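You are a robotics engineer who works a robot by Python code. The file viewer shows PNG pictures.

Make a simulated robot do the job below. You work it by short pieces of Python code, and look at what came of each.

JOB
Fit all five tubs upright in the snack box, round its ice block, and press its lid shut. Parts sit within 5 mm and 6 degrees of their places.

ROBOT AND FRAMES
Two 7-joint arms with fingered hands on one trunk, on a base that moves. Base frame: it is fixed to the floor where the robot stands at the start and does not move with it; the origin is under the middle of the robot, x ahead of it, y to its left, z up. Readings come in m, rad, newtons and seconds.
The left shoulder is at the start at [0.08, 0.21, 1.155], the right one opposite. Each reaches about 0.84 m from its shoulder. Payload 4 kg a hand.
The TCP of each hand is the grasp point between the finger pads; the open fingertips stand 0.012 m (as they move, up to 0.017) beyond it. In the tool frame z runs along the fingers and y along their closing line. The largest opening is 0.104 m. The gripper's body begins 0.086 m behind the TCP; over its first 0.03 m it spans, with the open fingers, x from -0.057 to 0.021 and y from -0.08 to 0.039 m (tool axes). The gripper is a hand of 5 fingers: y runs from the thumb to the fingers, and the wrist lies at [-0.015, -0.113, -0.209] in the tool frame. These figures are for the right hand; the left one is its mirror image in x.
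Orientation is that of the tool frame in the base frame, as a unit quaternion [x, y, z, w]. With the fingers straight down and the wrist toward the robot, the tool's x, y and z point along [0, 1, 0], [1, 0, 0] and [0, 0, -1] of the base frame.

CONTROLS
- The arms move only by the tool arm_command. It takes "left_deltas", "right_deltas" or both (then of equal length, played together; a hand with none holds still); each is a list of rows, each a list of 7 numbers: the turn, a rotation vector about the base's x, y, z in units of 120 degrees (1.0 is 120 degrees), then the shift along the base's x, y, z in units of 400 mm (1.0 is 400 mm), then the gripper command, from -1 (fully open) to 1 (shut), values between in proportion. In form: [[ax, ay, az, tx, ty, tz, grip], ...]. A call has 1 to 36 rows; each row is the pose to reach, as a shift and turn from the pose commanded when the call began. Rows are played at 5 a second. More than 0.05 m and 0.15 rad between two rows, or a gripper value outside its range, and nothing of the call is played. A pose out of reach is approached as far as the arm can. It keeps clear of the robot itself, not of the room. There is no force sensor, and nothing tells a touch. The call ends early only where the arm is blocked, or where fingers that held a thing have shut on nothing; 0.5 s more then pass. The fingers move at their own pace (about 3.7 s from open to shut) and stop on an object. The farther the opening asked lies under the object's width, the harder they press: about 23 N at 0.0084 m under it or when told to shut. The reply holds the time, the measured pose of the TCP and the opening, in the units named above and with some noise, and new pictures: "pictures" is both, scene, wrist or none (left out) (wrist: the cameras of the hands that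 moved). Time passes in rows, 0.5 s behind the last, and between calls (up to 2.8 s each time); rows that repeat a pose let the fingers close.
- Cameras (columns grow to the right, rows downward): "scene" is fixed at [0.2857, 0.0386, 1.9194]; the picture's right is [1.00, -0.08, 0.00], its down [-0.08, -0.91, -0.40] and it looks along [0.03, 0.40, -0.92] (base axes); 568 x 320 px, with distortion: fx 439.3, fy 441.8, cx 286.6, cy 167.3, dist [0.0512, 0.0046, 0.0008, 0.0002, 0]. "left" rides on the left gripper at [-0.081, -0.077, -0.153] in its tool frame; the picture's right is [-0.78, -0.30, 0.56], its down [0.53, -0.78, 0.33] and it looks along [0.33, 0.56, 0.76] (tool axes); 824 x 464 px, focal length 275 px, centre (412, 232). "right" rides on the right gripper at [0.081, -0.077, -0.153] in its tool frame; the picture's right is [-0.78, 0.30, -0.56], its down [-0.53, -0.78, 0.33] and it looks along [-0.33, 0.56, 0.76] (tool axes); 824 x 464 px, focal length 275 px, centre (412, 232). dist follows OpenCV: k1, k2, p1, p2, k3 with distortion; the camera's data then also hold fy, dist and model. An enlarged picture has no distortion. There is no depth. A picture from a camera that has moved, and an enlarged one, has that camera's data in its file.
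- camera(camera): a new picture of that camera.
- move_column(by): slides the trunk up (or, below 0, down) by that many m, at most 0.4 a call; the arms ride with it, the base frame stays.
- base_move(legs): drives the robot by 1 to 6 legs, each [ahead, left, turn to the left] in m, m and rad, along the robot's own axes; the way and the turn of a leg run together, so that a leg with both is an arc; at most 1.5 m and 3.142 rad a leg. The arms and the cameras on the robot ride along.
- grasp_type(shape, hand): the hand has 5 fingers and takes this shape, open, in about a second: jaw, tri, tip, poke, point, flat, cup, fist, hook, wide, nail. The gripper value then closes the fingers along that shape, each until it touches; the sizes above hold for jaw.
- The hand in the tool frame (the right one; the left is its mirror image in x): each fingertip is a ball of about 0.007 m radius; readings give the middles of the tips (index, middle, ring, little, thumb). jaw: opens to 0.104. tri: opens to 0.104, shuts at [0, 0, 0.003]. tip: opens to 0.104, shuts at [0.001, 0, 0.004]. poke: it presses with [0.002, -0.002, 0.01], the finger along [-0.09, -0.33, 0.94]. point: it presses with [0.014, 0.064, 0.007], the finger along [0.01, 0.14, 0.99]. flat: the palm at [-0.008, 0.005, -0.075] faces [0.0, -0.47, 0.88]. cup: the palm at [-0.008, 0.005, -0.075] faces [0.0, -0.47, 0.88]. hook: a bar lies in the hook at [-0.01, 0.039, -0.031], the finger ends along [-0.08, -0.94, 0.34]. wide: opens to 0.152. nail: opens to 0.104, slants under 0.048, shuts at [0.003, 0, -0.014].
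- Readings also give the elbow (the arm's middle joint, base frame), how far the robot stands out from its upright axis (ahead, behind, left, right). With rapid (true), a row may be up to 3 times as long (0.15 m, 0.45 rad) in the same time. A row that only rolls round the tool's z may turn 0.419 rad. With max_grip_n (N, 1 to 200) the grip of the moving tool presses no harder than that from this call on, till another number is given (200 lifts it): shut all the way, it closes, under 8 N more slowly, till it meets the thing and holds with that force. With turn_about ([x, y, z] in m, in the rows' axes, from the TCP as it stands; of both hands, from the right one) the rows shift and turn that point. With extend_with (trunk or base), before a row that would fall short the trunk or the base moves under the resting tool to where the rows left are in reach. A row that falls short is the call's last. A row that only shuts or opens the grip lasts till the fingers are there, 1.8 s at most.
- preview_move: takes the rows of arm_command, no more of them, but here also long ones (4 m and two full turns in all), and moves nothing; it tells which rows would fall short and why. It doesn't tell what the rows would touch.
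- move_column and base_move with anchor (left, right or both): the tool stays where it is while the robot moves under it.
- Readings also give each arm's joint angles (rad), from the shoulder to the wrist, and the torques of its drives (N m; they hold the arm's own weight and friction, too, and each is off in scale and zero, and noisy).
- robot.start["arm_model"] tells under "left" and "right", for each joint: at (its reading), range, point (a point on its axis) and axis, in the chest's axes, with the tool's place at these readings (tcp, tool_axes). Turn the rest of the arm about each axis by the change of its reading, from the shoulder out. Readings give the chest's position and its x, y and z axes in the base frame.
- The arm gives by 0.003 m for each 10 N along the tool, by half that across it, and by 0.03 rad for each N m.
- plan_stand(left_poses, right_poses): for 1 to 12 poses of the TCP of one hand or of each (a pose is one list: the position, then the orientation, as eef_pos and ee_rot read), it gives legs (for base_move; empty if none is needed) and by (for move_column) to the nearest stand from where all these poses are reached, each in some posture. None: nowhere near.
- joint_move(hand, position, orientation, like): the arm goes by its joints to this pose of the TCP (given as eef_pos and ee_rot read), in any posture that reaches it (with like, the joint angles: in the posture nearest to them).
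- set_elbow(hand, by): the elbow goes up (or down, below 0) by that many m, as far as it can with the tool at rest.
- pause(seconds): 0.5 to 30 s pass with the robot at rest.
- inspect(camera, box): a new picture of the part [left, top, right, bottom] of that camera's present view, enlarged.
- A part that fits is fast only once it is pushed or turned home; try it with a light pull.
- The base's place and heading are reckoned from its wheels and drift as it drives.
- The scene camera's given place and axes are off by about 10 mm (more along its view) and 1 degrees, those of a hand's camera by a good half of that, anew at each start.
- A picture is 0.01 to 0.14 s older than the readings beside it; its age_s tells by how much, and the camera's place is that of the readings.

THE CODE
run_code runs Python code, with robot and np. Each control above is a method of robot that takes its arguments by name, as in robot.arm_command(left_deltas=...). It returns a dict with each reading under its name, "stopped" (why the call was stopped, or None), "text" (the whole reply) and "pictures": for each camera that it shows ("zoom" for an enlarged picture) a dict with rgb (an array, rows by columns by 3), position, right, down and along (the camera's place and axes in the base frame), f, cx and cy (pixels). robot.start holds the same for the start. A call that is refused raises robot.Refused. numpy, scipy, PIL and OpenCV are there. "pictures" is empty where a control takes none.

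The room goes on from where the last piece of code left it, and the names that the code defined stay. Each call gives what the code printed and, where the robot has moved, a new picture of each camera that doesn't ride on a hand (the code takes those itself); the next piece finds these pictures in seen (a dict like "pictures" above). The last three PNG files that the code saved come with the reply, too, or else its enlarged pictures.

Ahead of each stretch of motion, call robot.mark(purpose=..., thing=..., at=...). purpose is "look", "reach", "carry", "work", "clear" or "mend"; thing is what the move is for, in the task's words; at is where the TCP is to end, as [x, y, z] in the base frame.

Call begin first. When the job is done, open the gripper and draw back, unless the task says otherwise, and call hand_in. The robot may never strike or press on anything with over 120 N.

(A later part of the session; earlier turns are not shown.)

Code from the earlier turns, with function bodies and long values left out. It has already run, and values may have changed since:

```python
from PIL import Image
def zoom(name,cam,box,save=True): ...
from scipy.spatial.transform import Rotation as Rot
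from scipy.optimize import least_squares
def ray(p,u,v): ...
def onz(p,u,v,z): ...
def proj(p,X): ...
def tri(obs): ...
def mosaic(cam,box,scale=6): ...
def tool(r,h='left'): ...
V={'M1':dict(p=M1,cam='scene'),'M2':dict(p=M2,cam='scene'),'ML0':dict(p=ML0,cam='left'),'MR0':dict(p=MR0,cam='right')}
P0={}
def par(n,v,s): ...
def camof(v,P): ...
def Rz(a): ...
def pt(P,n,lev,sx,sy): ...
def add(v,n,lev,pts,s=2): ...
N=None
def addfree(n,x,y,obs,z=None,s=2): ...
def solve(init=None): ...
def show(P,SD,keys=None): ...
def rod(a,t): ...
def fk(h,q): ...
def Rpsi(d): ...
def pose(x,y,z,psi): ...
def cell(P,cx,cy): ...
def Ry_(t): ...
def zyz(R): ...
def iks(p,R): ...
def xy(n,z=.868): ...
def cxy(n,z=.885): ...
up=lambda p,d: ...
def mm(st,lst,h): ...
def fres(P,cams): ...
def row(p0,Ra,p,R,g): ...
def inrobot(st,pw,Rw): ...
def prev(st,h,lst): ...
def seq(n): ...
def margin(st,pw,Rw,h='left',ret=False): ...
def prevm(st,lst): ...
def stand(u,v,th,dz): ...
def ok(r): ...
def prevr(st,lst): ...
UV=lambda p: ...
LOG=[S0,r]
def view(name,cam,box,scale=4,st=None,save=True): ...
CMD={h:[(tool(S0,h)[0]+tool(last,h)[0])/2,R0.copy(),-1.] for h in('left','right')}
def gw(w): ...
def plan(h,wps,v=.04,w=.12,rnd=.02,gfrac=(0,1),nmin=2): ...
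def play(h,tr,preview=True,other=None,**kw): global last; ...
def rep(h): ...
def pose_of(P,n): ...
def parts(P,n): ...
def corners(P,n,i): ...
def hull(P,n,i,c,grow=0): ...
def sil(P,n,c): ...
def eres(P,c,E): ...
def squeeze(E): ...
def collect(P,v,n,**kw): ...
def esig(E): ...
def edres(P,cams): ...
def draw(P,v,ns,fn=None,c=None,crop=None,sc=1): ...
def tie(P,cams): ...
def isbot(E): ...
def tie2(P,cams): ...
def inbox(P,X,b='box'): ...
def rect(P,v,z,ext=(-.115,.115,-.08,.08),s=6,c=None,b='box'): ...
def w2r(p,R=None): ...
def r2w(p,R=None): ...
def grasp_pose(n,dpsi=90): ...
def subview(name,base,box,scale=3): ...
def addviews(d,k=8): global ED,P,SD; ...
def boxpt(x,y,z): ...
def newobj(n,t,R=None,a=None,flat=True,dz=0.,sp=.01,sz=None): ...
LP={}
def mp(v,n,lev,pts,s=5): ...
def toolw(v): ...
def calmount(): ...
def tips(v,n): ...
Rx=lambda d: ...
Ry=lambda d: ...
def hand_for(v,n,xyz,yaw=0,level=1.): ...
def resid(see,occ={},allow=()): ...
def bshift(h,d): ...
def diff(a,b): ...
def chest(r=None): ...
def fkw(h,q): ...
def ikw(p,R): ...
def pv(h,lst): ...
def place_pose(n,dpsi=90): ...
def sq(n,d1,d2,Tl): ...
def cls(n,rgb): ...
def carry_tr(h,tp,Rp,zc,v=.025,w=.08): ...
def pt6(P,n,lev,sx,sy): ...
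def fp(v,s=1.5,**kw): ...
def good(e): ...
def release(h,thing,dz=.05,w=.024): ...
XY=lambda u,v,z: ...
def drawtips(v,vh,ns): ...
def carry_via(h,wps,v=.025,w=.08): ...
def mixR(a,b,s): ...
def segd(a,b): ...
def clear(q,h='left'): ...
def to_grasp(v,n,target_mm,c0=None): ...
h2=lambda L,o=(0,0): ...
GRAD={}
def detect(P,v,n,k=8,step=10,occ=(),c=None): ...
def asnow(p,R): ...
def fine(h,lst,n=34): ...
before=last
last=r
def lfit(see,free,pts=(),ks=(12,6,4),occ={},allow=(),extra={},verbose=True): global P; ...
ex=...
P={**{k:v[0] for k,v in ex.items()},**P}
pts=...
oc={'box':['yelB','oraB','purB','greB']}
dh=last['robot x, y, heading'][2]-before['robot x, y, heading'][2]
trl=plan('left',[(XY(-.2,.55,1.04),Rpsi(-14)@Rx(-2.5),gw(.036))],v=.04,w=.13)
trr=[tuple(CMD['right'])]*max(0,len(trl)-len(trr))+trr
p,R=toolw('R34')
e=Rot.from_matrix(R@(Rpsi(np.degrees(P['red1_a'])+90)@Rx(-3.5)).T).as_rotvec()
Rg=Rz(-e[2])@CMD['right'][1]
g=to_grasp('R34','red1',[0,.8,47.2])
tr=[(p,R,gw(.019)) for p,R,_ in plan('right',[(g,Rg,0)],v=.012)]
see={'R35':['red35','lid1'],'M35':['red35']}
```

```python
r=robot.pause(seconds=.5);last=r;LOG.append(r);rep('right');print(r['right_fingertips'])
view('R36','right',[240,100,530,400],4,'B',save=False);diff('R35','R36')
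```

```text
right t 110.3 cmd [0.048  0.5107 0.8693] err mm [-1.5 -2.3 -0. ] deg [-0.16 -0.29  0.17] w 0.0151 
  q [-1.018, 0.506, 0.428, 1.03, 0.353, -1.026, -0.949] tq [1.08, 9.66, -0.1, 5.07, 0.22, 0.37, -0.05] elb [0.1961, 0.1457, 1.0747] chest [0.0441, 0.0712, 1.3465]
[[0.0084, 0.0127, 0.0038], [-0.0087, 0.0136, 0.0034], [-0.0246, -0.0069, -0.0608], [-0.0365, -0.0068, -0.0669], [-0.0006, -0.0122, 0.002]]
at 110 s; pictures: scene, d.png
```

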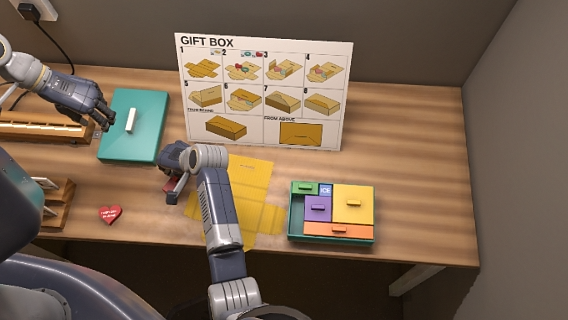

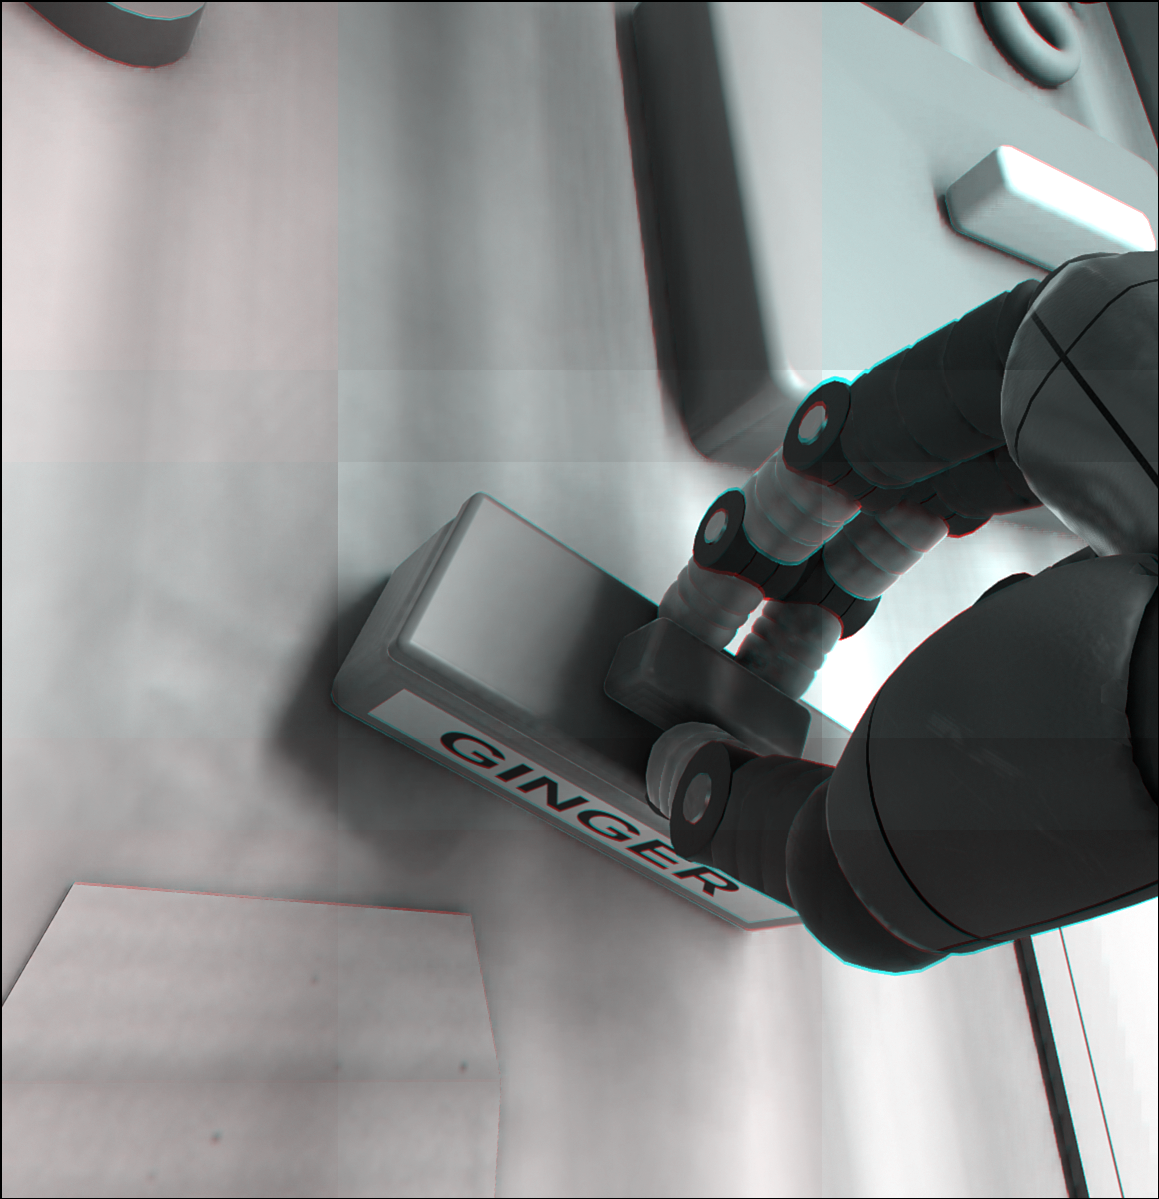

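```python
robot.mark(purpose='reach',thing='ginger tub',at=up(g,.0012).tolist())
assert play('right',[(up(g,.0012),Rg,1.)]*3);print(last['right_fingertips'])
view('R37','right',[240,100,530,400],4,'B',save=False);diff('R36','R37')
view('L37','left',[400,150,540,270],6,'B')
```

```text
right t 111.0 cmd [0.048  0.5107 0.8705] err mm [-1.  -2.4 -1. ] deg [-0.21 -0.18  0.17] w 0.0143 
  q [-1.016, 0.506, 0.428, 1.031, 0.353, -1.03, -0.949] tq [1.68, 9.59, 0.48, 5.44, 0.32, 0.6, -0.11] elb [0.1961, 0.1457, 1.0747] chest [0.044, 0.0711, 1.3465]
[[0.0091, 0.0129, 0.0022], [-0.0087, 0.0136, 0.0034], [-0.0246, -0.0069, -0.0608], [-0.0365, -0.0068, -0.0669], [-0.0006, -0.0122, 0.002]]
at 111 s; pictures: scene, d.png, L37.png
```

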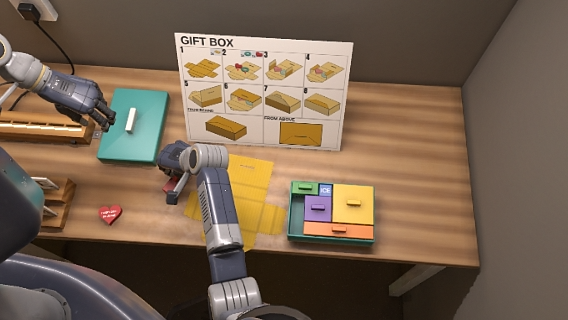

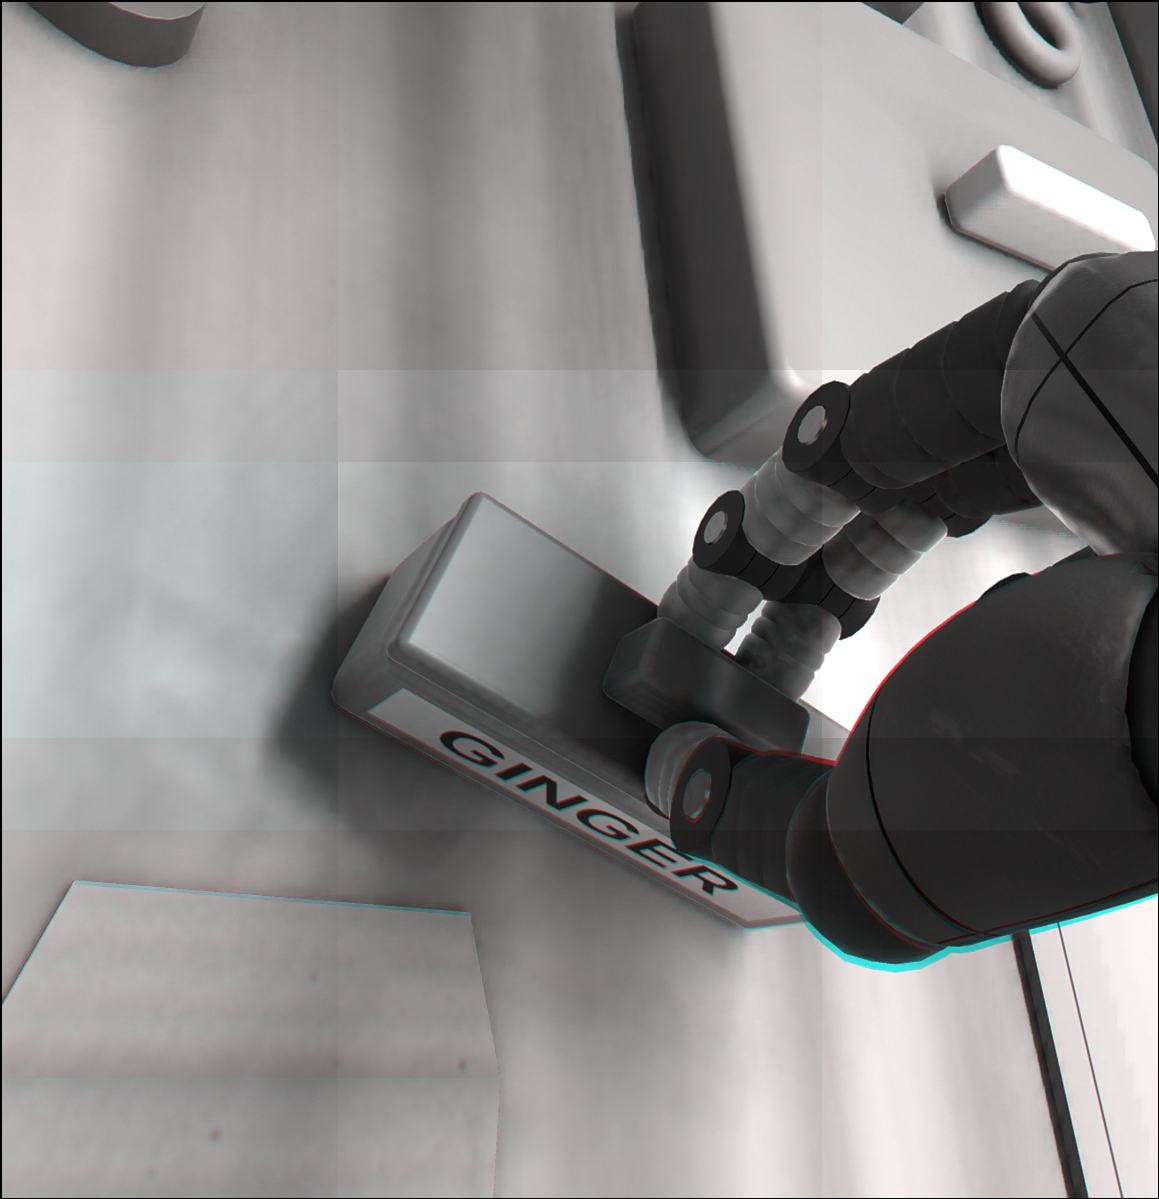

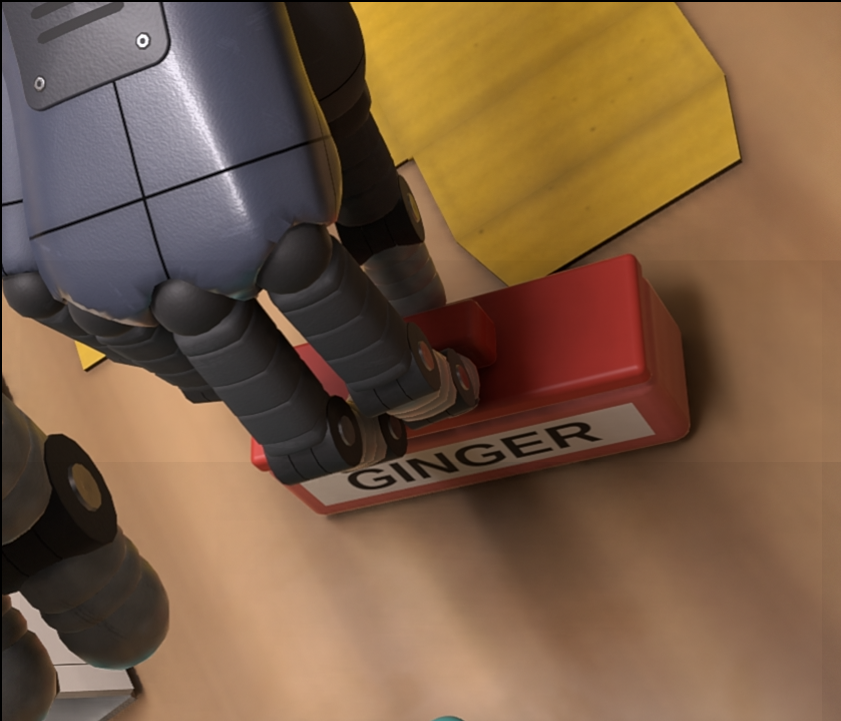

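```python
tp0=w2r(boxpt(-.085,-.017,.066))
robot.mark(purpose='carry',thing='ginger tub',at=tp0.tolist())
assert play('right',[(up(g,d),Rg,1.) for d in(.002,.0028,.0036,.005,.008,.011,.013)]);print(last['right_fingertips'])
view('R38','right',[240,100,530,400],4,'B',save=False);diff('R37','R38')
view('L38','left',[400,150,540,270],6,'B')
```

```text
right t 112.7 cmd [0.048  0.5107 0.8823] err mm [-1.2 -1.9 -0.3] deg [-0.16 -0.29  0.17] w 0.0103 
  q [-1.021, 0.503, 0.422, 1.075, 0.344, -1.061, -0.925] tq [1.35, 11.64, 0.01, 5.89, 0.61, 0.56, -0.03] elb [0.1974, 0.1417, 1.0739] chest [0.0441, 0.0715, 1.3465]
[[0.0083, 0.0125, 0.004], [-0.0093, 0.0116, 0.0038], [-0.0256, -0.0053, -0.0649], [-0.0373, -0.0056, -0.0701], [0.0015, -0.0107, 0.002]]
at 113 s; pictures: scene, d.png, L38.png
```

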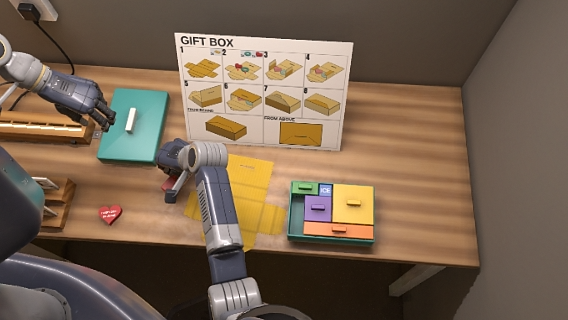

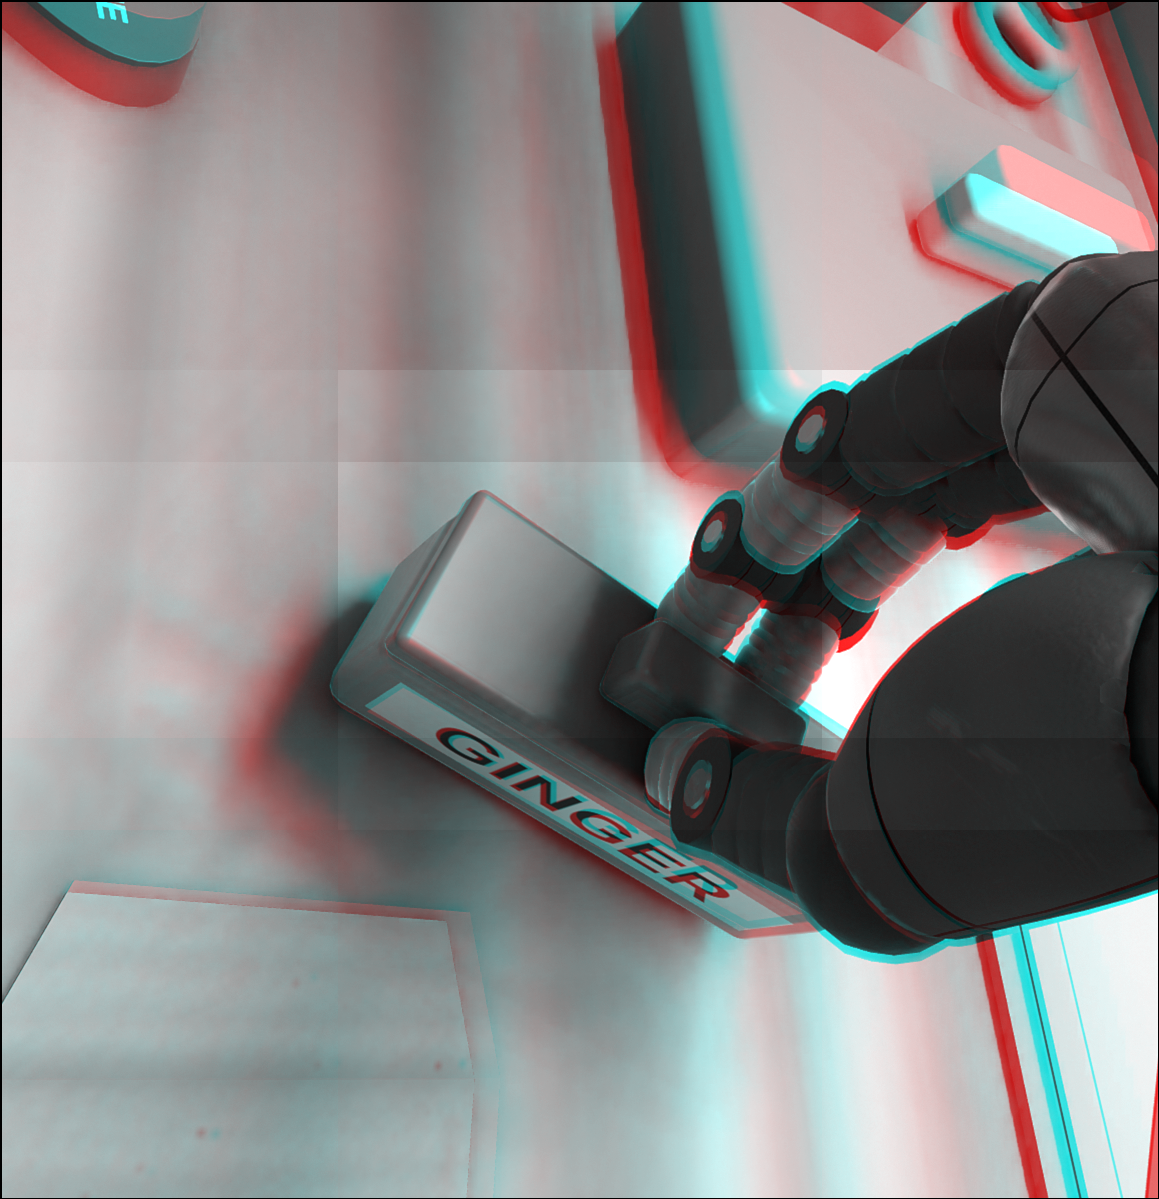

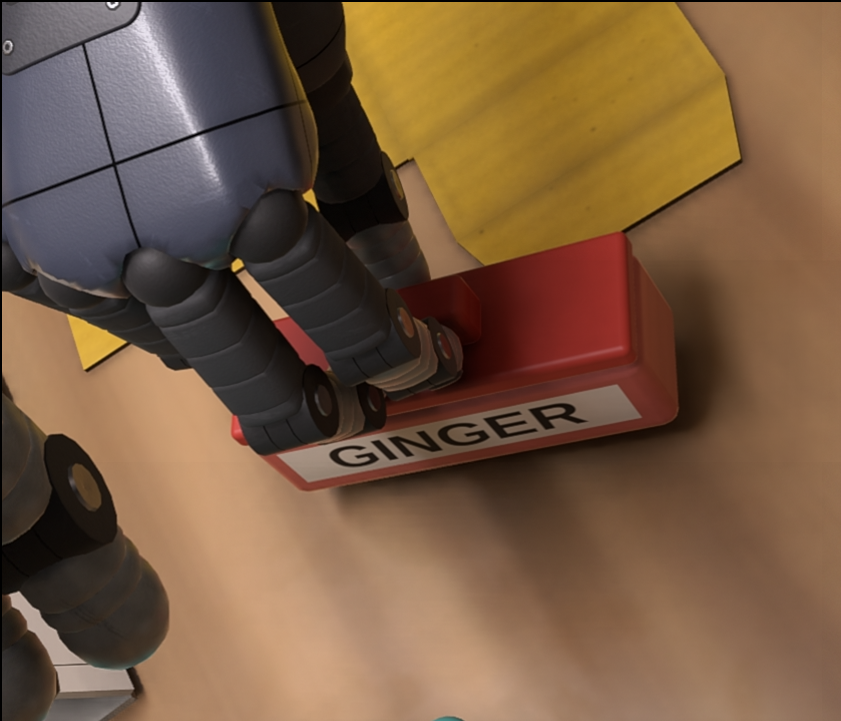

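```python
view('M38','scene',[283,175,385,250],6,save=False)
newobj('red38',pose_of(P,'red35')[0]+[.0005,0,.012],a=P['red35_a']-.025,flat=False,sp=.002,sz=.001);LP['red38_rx']=(0,.02);LP['red38_ry']=(0,.02)
GRAD['R38','red38']={(1,-1,1,0):None,(1,1,-1,0):None,(1,0,-1,-1):None,(1,-1,0,-1):None};GRAD['L38','red38']={(1,0,1,-1):None,(1,-1,0,-1):None}
see={'R38':['red38','lid1'],'L38':['red38']}
lfit(see,['red38'],fp('R38',y8=(448,922),y9=(68,893))+fp('L38',y9=(741,159)),ks=(12,6,4),allow=['red38']);tips('R38','red38')
tp,Rp=hand_for('R38','red38',(-.0848,-.0164,.061),yaw=90,level=.7);print(tp)
assert np.linalg.norm(tp-up(tp0,.043))<.008
c0,Ra,_=CMD['right'];zc=tp[2]+.012
tr=plan('right',[(p,R,1) for p,R in[(c0+[.012,-.006,.035],Ra),(np.r_[c0[:2]+[.1,-.05],zc],mixR(Ra,Rp,.35)),(np.r_[tp[:2]+[-.02,.005],zc],Rp),(tp,Rp)]],v=.025,w=.1,rnd=.015)
print(pv('right',[(p,R) for p,R,_ in tr]+[(up(tp,-d),Rp) for d in(.01,.02,.03,.045)]))
robot.mark(purpose='carry',thing='ginger tub',at=up(tp,-.043).tolist())
assert play('right',tr);print(last['right_fingertips'])
view('R39','right',[230,110,560,464],3,'B')
view('L39','left',[365,10,550,150],6,'B')
view('M39','scene',[255,165,385,255],6)
```

```text
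edges {('R38', 'red38'): 5, ('R38', 'lid1'): 2, ('L38', 'red38'): 3} rms 0.91
red38 xy 0.0473 0.5096 in box mm [-398.02   64.33   11.3 ] ± [0.22 0.25 0.43] yaw rel, rx, ry [60.36  2.04  1.19] ± [0.18 0.54 0.27]
 cam L38 [ 2.2  1.2 -1.2] [ 0.08 -0.06  0.05]
 cam R38 [1.2 0.1 0.9] [ 0.19  0.01 -0.05]
TCP in red38 [ 1.5  0.8 48.9] tips [[-7.3, 13.0, 45.0], [10.4, 12.9, 45.5], [26.1, -4.8, 114.2], [37.7, -4.7, 119.6], [0.6, -9.9, 46.6]]
[0.3392 0.378  0.9321]
every row is in reach
right t 116.6 cmd [0.3392 0.378  0.9321] err mm [-3.3 -1.2 -3. ] deg [-0.1  -0.03 -0.33] w 0.0102 
  q [-0.271, 0.396, 0.401, 1.389, 0.513, -2.009, -1.855] tq [0.83, 8.39, 0.47, 5.05, 0.69, -0.16, -0.02] elb [0.283, 0.1337, 1.0581] chest [0.0453, 0.0711, 1.3458]
[[0.0083, 0.0125, 0.004], [-0.0093, 0.0116, 0.0038], [-0.0247, -0.0045, -0.0647], [-0.0375, -0.0061, -0.0717], [0.0004, -0.0112, 0.0022]]
at 117 s; pictures: scene, R39.png, L39.png, M39.png
```

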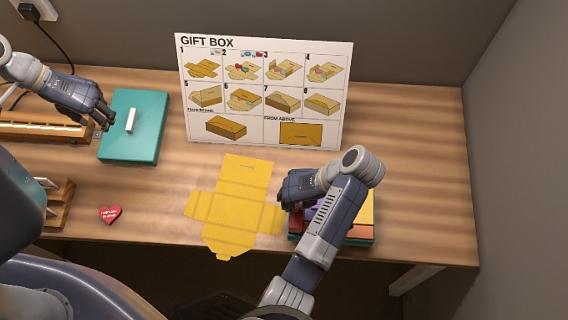

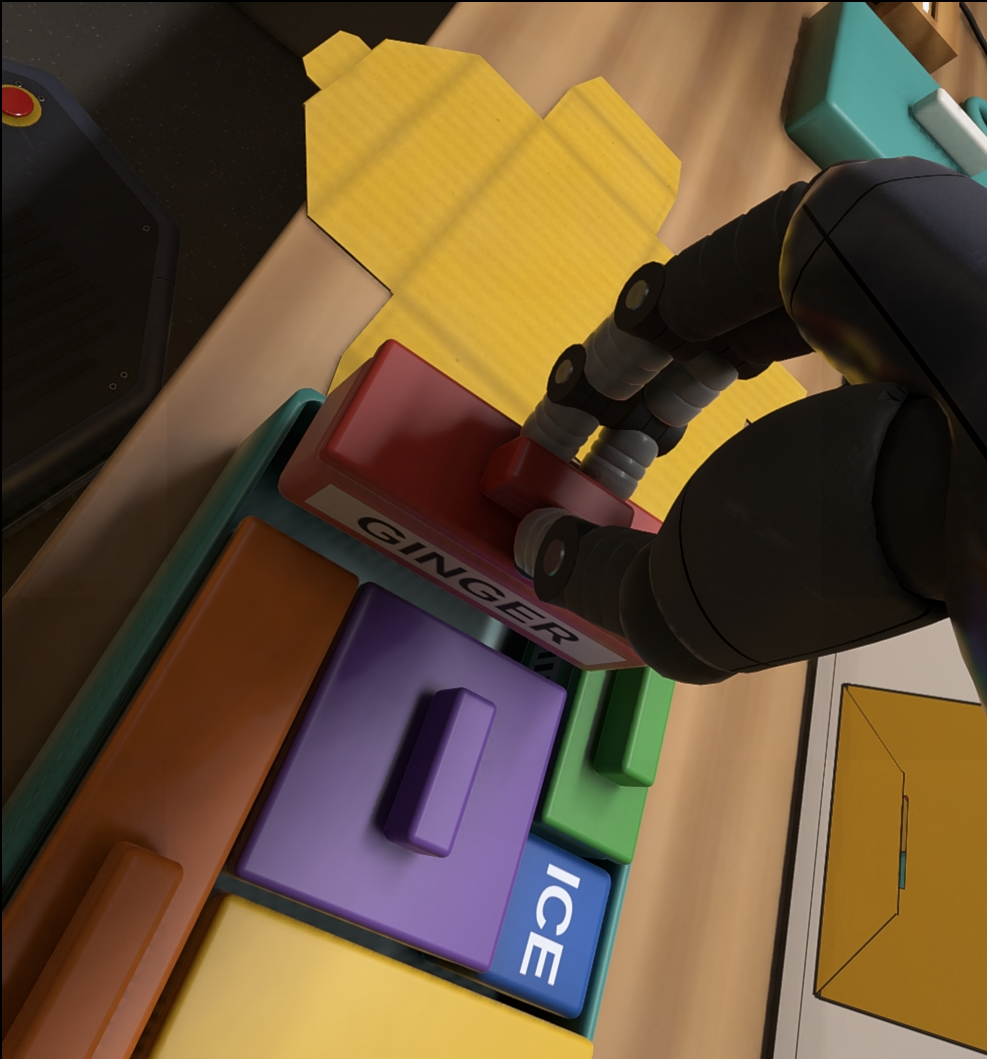

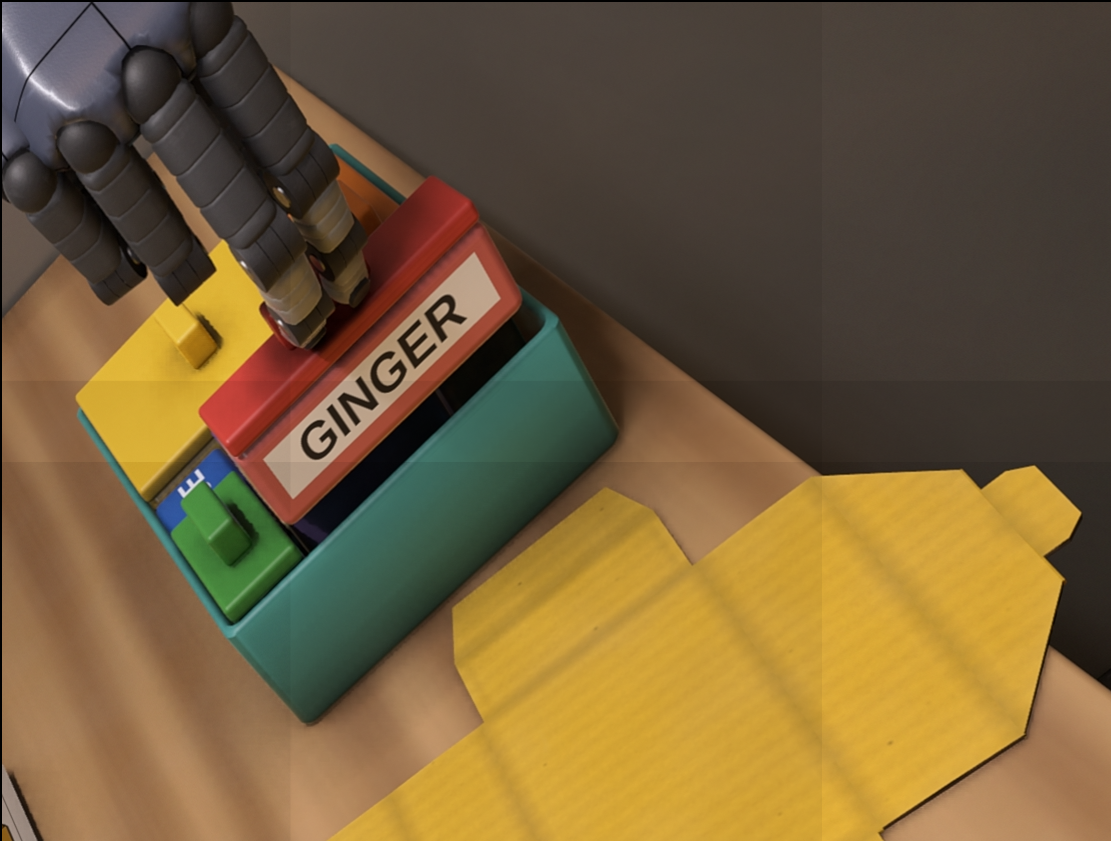

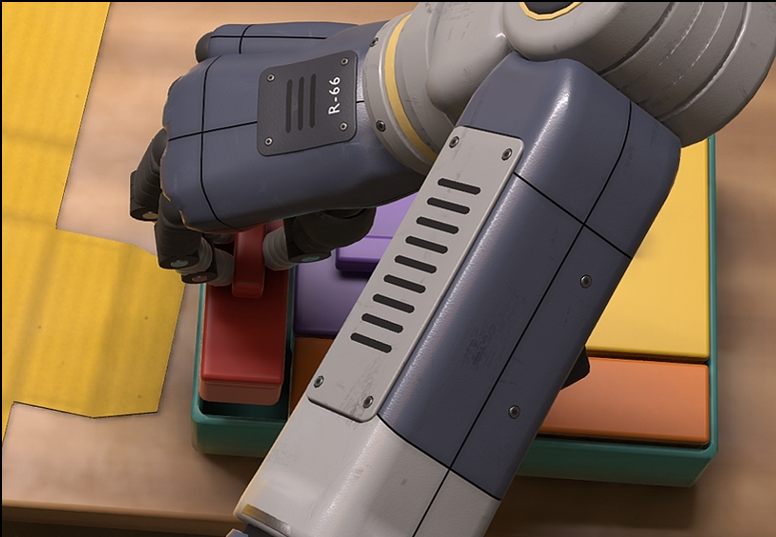

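```python
for v in ['R39','L39','M39']: Image.fromarray(V[v]['p']['rgb']).save(v+'.png')
```

```text
at 117 s; pictures: R39.png, L39.png, M39.png
```

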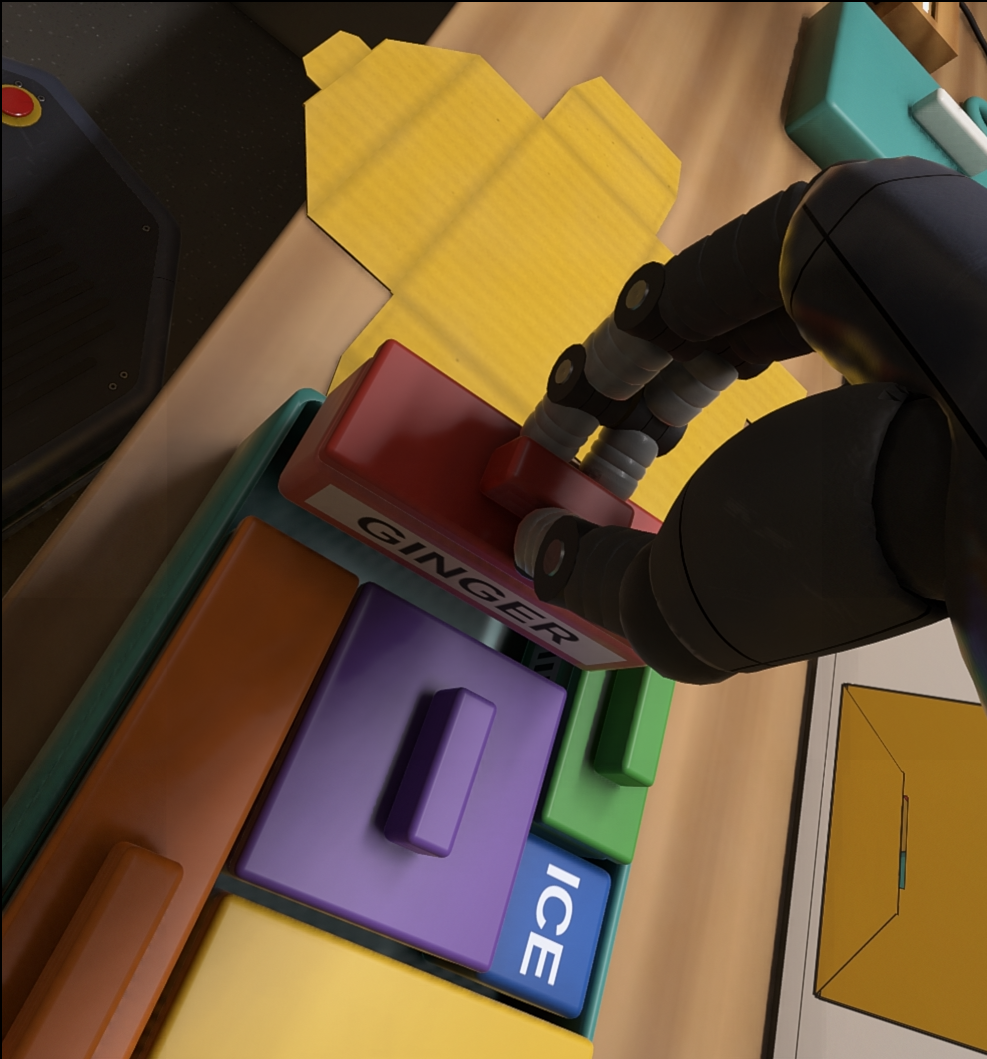

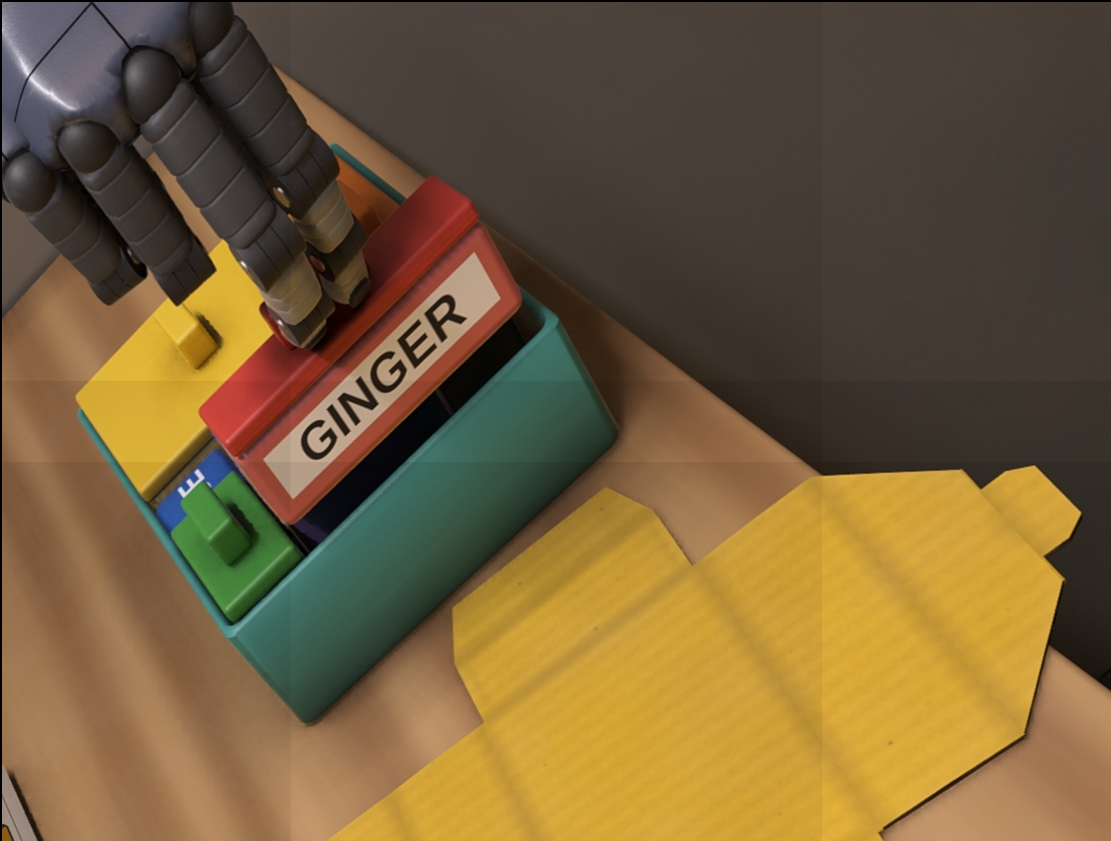

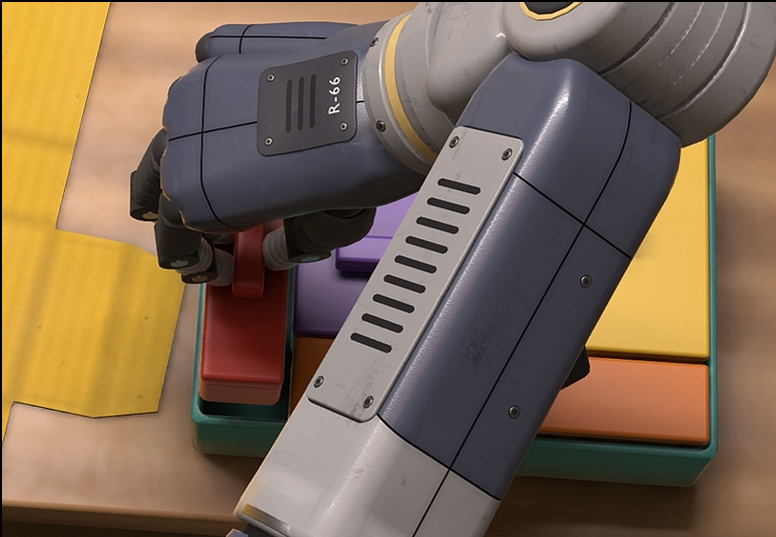

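```python
newobj('red39',boxpt(-.0848,-.0164,.06),a=P['box_a']+np.pi/2,flat=False)
pts=mp('R39','red39','top',[(390,336),N,N,(320,453)])+mp('R39','red39','bot',[N,N,(584,671),(276,492)])+fp('R39',y6=(391,292),y7=(479,54),y9=(601,77),y8=(681,162),s=6)+mp('R39','purB','top',[(568,688),(488,973),(233,873),(367,580)])
pts+=mp('L39','red39','top',[(477,208),(229,446),(197,411),(433,174)])+mp('L39','red39','bot',[(524,303),(289,527),N,N])+fp('L39',y1=(453,607),y2=(605,487),y5=(484,721),y6=(693,564),y7=(1025,735),s=4)
pts+=mp('M39','red39','top',[(200,378),N,N,(283,383)])+mp('M39','red39','bot',[(200,401),N,N,(280,405)])
for v,n,lev,c,q,s in pts:
    if n[0]=='y' and len(n)==2: print(v,n,q,proj(camof(V[v],P),pt6(P,n,lev,*c))[0].round(1))
lfit({'R39':['red39','purB','oraB','ice','box'],'L39':['red39','box','greB'],'M39':['red39','box']},['red39'],pts=pts,occ={'box':['red39','purB','oraB','greB','yelB'],'greB':['red39'],'ice':['purB','greB','yelB']})
draw(P,'R39',['red39','purB','oraB','ice','box']);draw(P,'L39',['red39','box','greB']);draw(P,'M39',['red39','box'],crop=(150,200,400,480),sc=3)
```

```text
Traceback (most recent call last):
  File "code84", line 6, in <module>
    if n[0]=='y' and len(n)==2: print(v,n,q,proj(camof(V[v],P),pt6(P,n,lev,*c))[0].round(1))
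                                                 ~~~~~^^^^^^^^
  File "code6", line 20, in camof
    o=v['own'];t=t+np.array([P[f'{o}_t{i}'] for i in range(3)]);R=Rot.from_rotvec([P[f'{o}_r{i}'] for i in range(3)]).as_matrix()@R
                             ~^^^^^^^^^^^^^
KeyError: 'R39_t0'
at 117 s; pictures: none, as the robot has not moved
```

```python
P={**P0,**P}
for v,n,lev,c,q,s in pts:
    if n[0]=='y' and len(n)==2: print(v,n,q,proj(camof(V[v],P),pt6(P,n,lev,*c))[0].round(1))
lfit({'R39':['red39','purB','oraB','ice','box'],'L39':['red39','box','greB'],'M39':['red39','box']},['red39'],pts=pts,occ={'box':['red39','purB','oraB','greB','yelB'],'greB':['red39'],'ice':['purB','greB','yelB']})
draw(P,'R39',['red39','purB','oraB','ice','box']);draw(P,'L39',['red39','box','greB']);draw(P,'M39',['red39','box'],crop=(150,200,400,480),sc=3)
```

```text
R39 y6 (391, 292) [391.4 288.7]
R39 y7 (479, 54) [478.  50.]
R39 y9 (601, 77) [600.6  72.5]
R39 y8 (681, 162) [681.1 159.2]
L39 y1 (453, 607) [441.6 610.3]
L39 y2 (605, 487) [594.7 488.9]
L39 y5 (484, 721) [470.2 725.1]
L39 y6 (693, 564) [681.5 567.4]
L39 y7 (1025, 735) [1010.7  737.9]
edges {('R39', 'red39'): 1, ('R39', 'purB'): 2, ('R39', 'oraB'): 2, ('R39', 'ice'): 3, ('R39', 'box'): 1, ('L39', 'red39'): 2, ('L39', 'box'): 2, ('L39', 'greB'): 2, ('M39', 'red39'): 0, ('M39', 'box'): 2} rms 0.75
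red39 xy 0.3387 0.374 in box mm [-86.87 -16.51  59.4 ] ± [0.48 0.28 0.29] yaw rel, rx, ry [89.66  1.6  -0.51] ± [0.24 1.25 0.21]
 cam R39 [ 0.5 -0.7  1.8] [-0.22 -0.03 -0.07]
 cam L39 [2.  1.7 0.1] [ 0.13 -0.17  0.02]
at 117 s; pictures: R39_o.png, L39_o.png, M39_o.png
```

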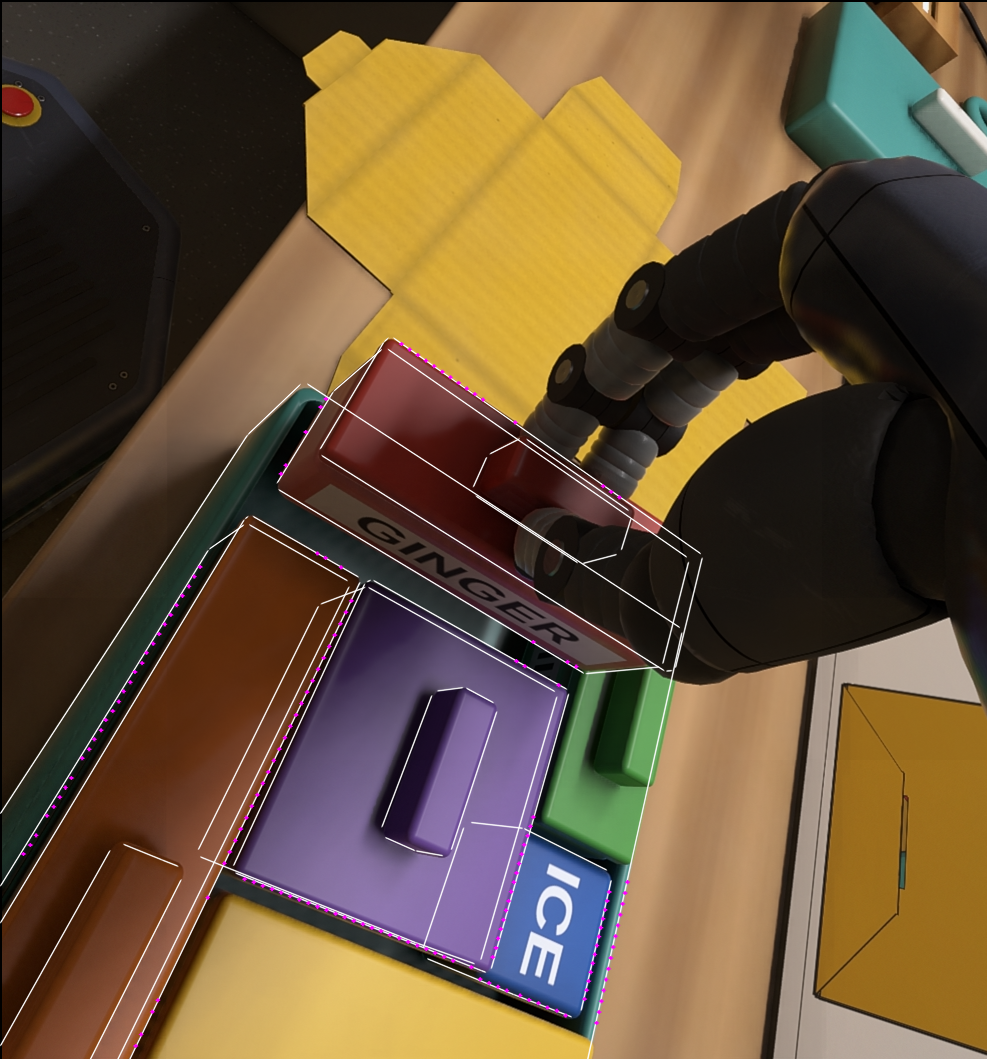

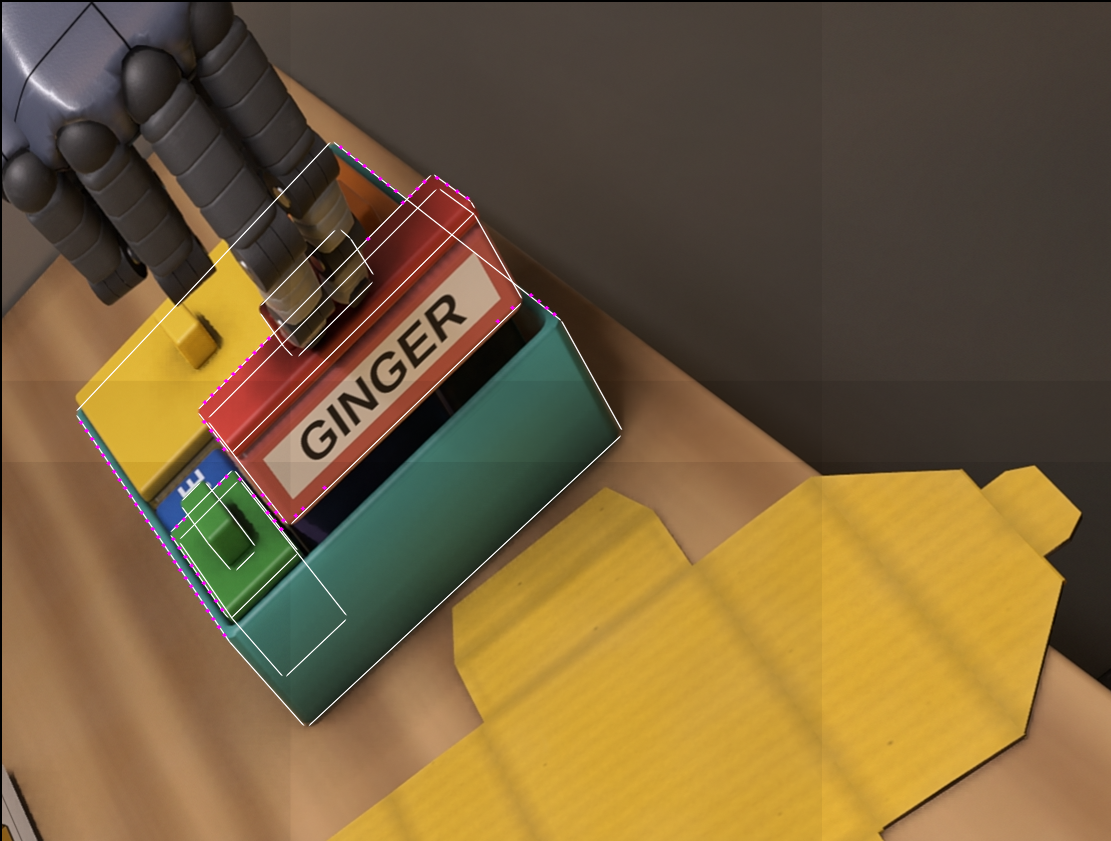

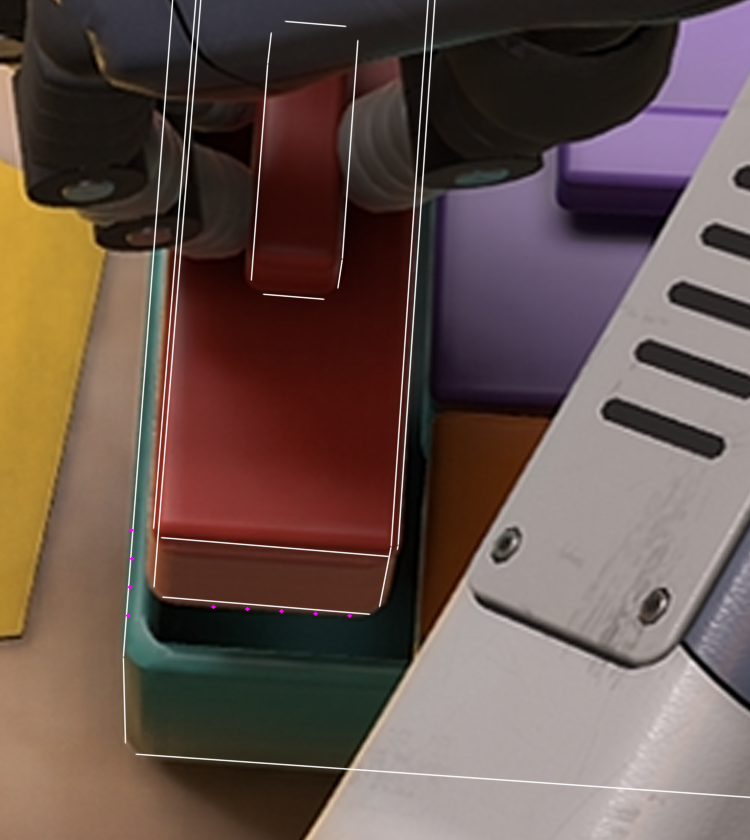

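```python
print(last['text'][:1500])
for r in LOG[-6:]:
    print(np.round(r['right_eef_pos'],4) if 'right_eef_pos' in r else list(r), np.round(r.get('right_joints',[]),3))
print(CMD['right'])
p,R=hand_for('R39','red39',(-.0848,-.0164,.0555),yaw=90,level=.5)
print((p-CMD['right'][0])*1000,np.degrees(Rot.from_matrix(R@CMD['right'][1].T).as_rotvec()))
print(pv('right',[(p,R),(up(p,-.02),R),(up(p,-.04),R)]))
```

```text
time_s: 116.6
left_eef_pos: [-0.0996, 0.5758, 1.0395]
left_ee_rot: [0.789, 0.614, 0.01, 0.017]
left_gripper_width: 0.0334
left_shape: tri
left_fingertips: [[-0.0089, 0.0237, 0.0047], [0.0088, 0.0237, 0.0041], [0.0247, -0.0069, -0.0549], [0.0359, -0.009, -0.0614], [-0.0003, -0.0254, 0.0038]]
left_joint angles: [-1.593, -1.018, 1.812, 1.511, 1.677, -1.648, -1.386]
left_joint torques: [0.19, -9.53, 3.82, 3.12, 0.96, 0.21, -0.12]
left_elbow: [-0.329, 0.3505, 1.1841]
right_eef_pos: [0.3359, 0.3768, 0.9291]
right_ee_rot: [-0.657, 0.754, 0.017, -0.007]
right_gripper_width: 0.0102
right_shape: tri
right_fingertips: [[0.0083, 0.0125, 0.004], [-0.0093, 0.0116, 0.0038], [-0.0247, -0.0045, -0.0647], [-0.0375, -0.0061, -0.0717], [0.0004, -0.0112, 0.0022]]
right_joint angles: [-0.271, 0.396, 0.401, 1.389, 0.513, -2.009, -1.855]
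right_joint torques: [0.83, 8.39, 0.47, 5.05, 0.69, -0.16, -0.02]
right_elbow: [0.283, 0.1337, 1.0581]
right joints allow a turn about the tool's z of: [5.236, 0.0]
trunk travel left (down, up): [-0.721, 0.119]
robot x, y, heading: [0.0444, 0.067, 1.069]
stands out: [0.506, 0.27, 0.547, 0.288]
chest position: [0.0453, 0.0711, 1.3458]
chest axes: [[0.4805, 0.877, -0.002], [-0.877, 0.4805, -0.0012], [-0.0001, 0.0024, 1.0]]
[0.0439 0.5064 0.8883] []
[0.0467 0.5083 0.869 ] []
[0.0465 0.5084 0.8693] []
[0.047  0.5083 0.8695] []
[0.0468 0.5088 0.882 ] []
[0.3359 0.3768 0.9291] []
[array([0.3392, 0.378 , 0.9321]), array([[-0.1314, -0.9908, -0.0335],
       [-0.9912,  0.1308,  0.0179],
       [-0.0134,  0.0356, -0.9993]]), 1.0]
[ 1.3804  0.1094 -3.8814] [-0.3915 -0.7429  0.3389]
every row is in reach
at 117 s; pictures: scene
```

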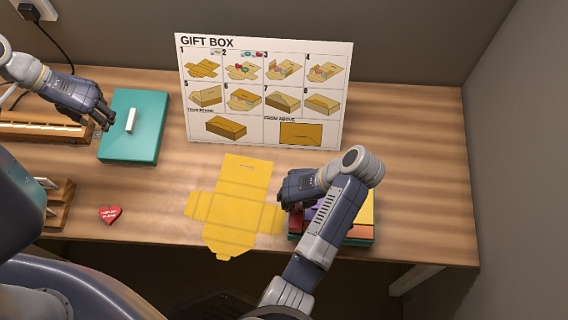

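```python
pf_,_=hand_for('R39','red39',(-.0848,-.0164,.0175),yaw=90,level=.5)
robot.mark(purpose='carry',thing='ginger tub',at=pf_.tolist())
r=play('right',plan('right',[(p,R,1)],v=.004))
view('R40','right',[230,110,560,464],3,'B');view('L40','left',[365,10,550,150],6,'B');view('M40','scene',[255,165,385,255],6)
P={**P0,**P}
newobj('red40',boxpt(-.0848,-.0164,.0555),a=P['box_a']+np.pi/2,flat=False)
for a in 'tr':
    for i in range(3):
        for c in 'RL': P[f'{c}40_{a}{i}']=P[f'{c}39_{a}{i}']
draw(P,'R40',['red40','purB','oraB','ice','box']);draw(P,'L40',['red40','box','greB']);draw(P,'M40',['red40','box','purB','oraB'],crop=(150,200,400,480),sc=3)
```

```text
right t 117.5 cmd [0.3406 0.3781 0.9283] err mm [-1.7 -3.3 -1.8] deg [ 0.1   0.07 -0.34] w 0.0102 
  q [-0.265, 0.4, 0.394, 1.379, 0.501, -2.007, -1.869] tq [1.48, 8.57, 0.83, 4.55, 0.8, -0.19, -0.1] elb [0.2857, 0.135, 1.0619] chest [0.0453, 0.0711, 1.3458]
at 118 s; pictures: scene, R40_o.png, L40_o.png, M40_o.png
```

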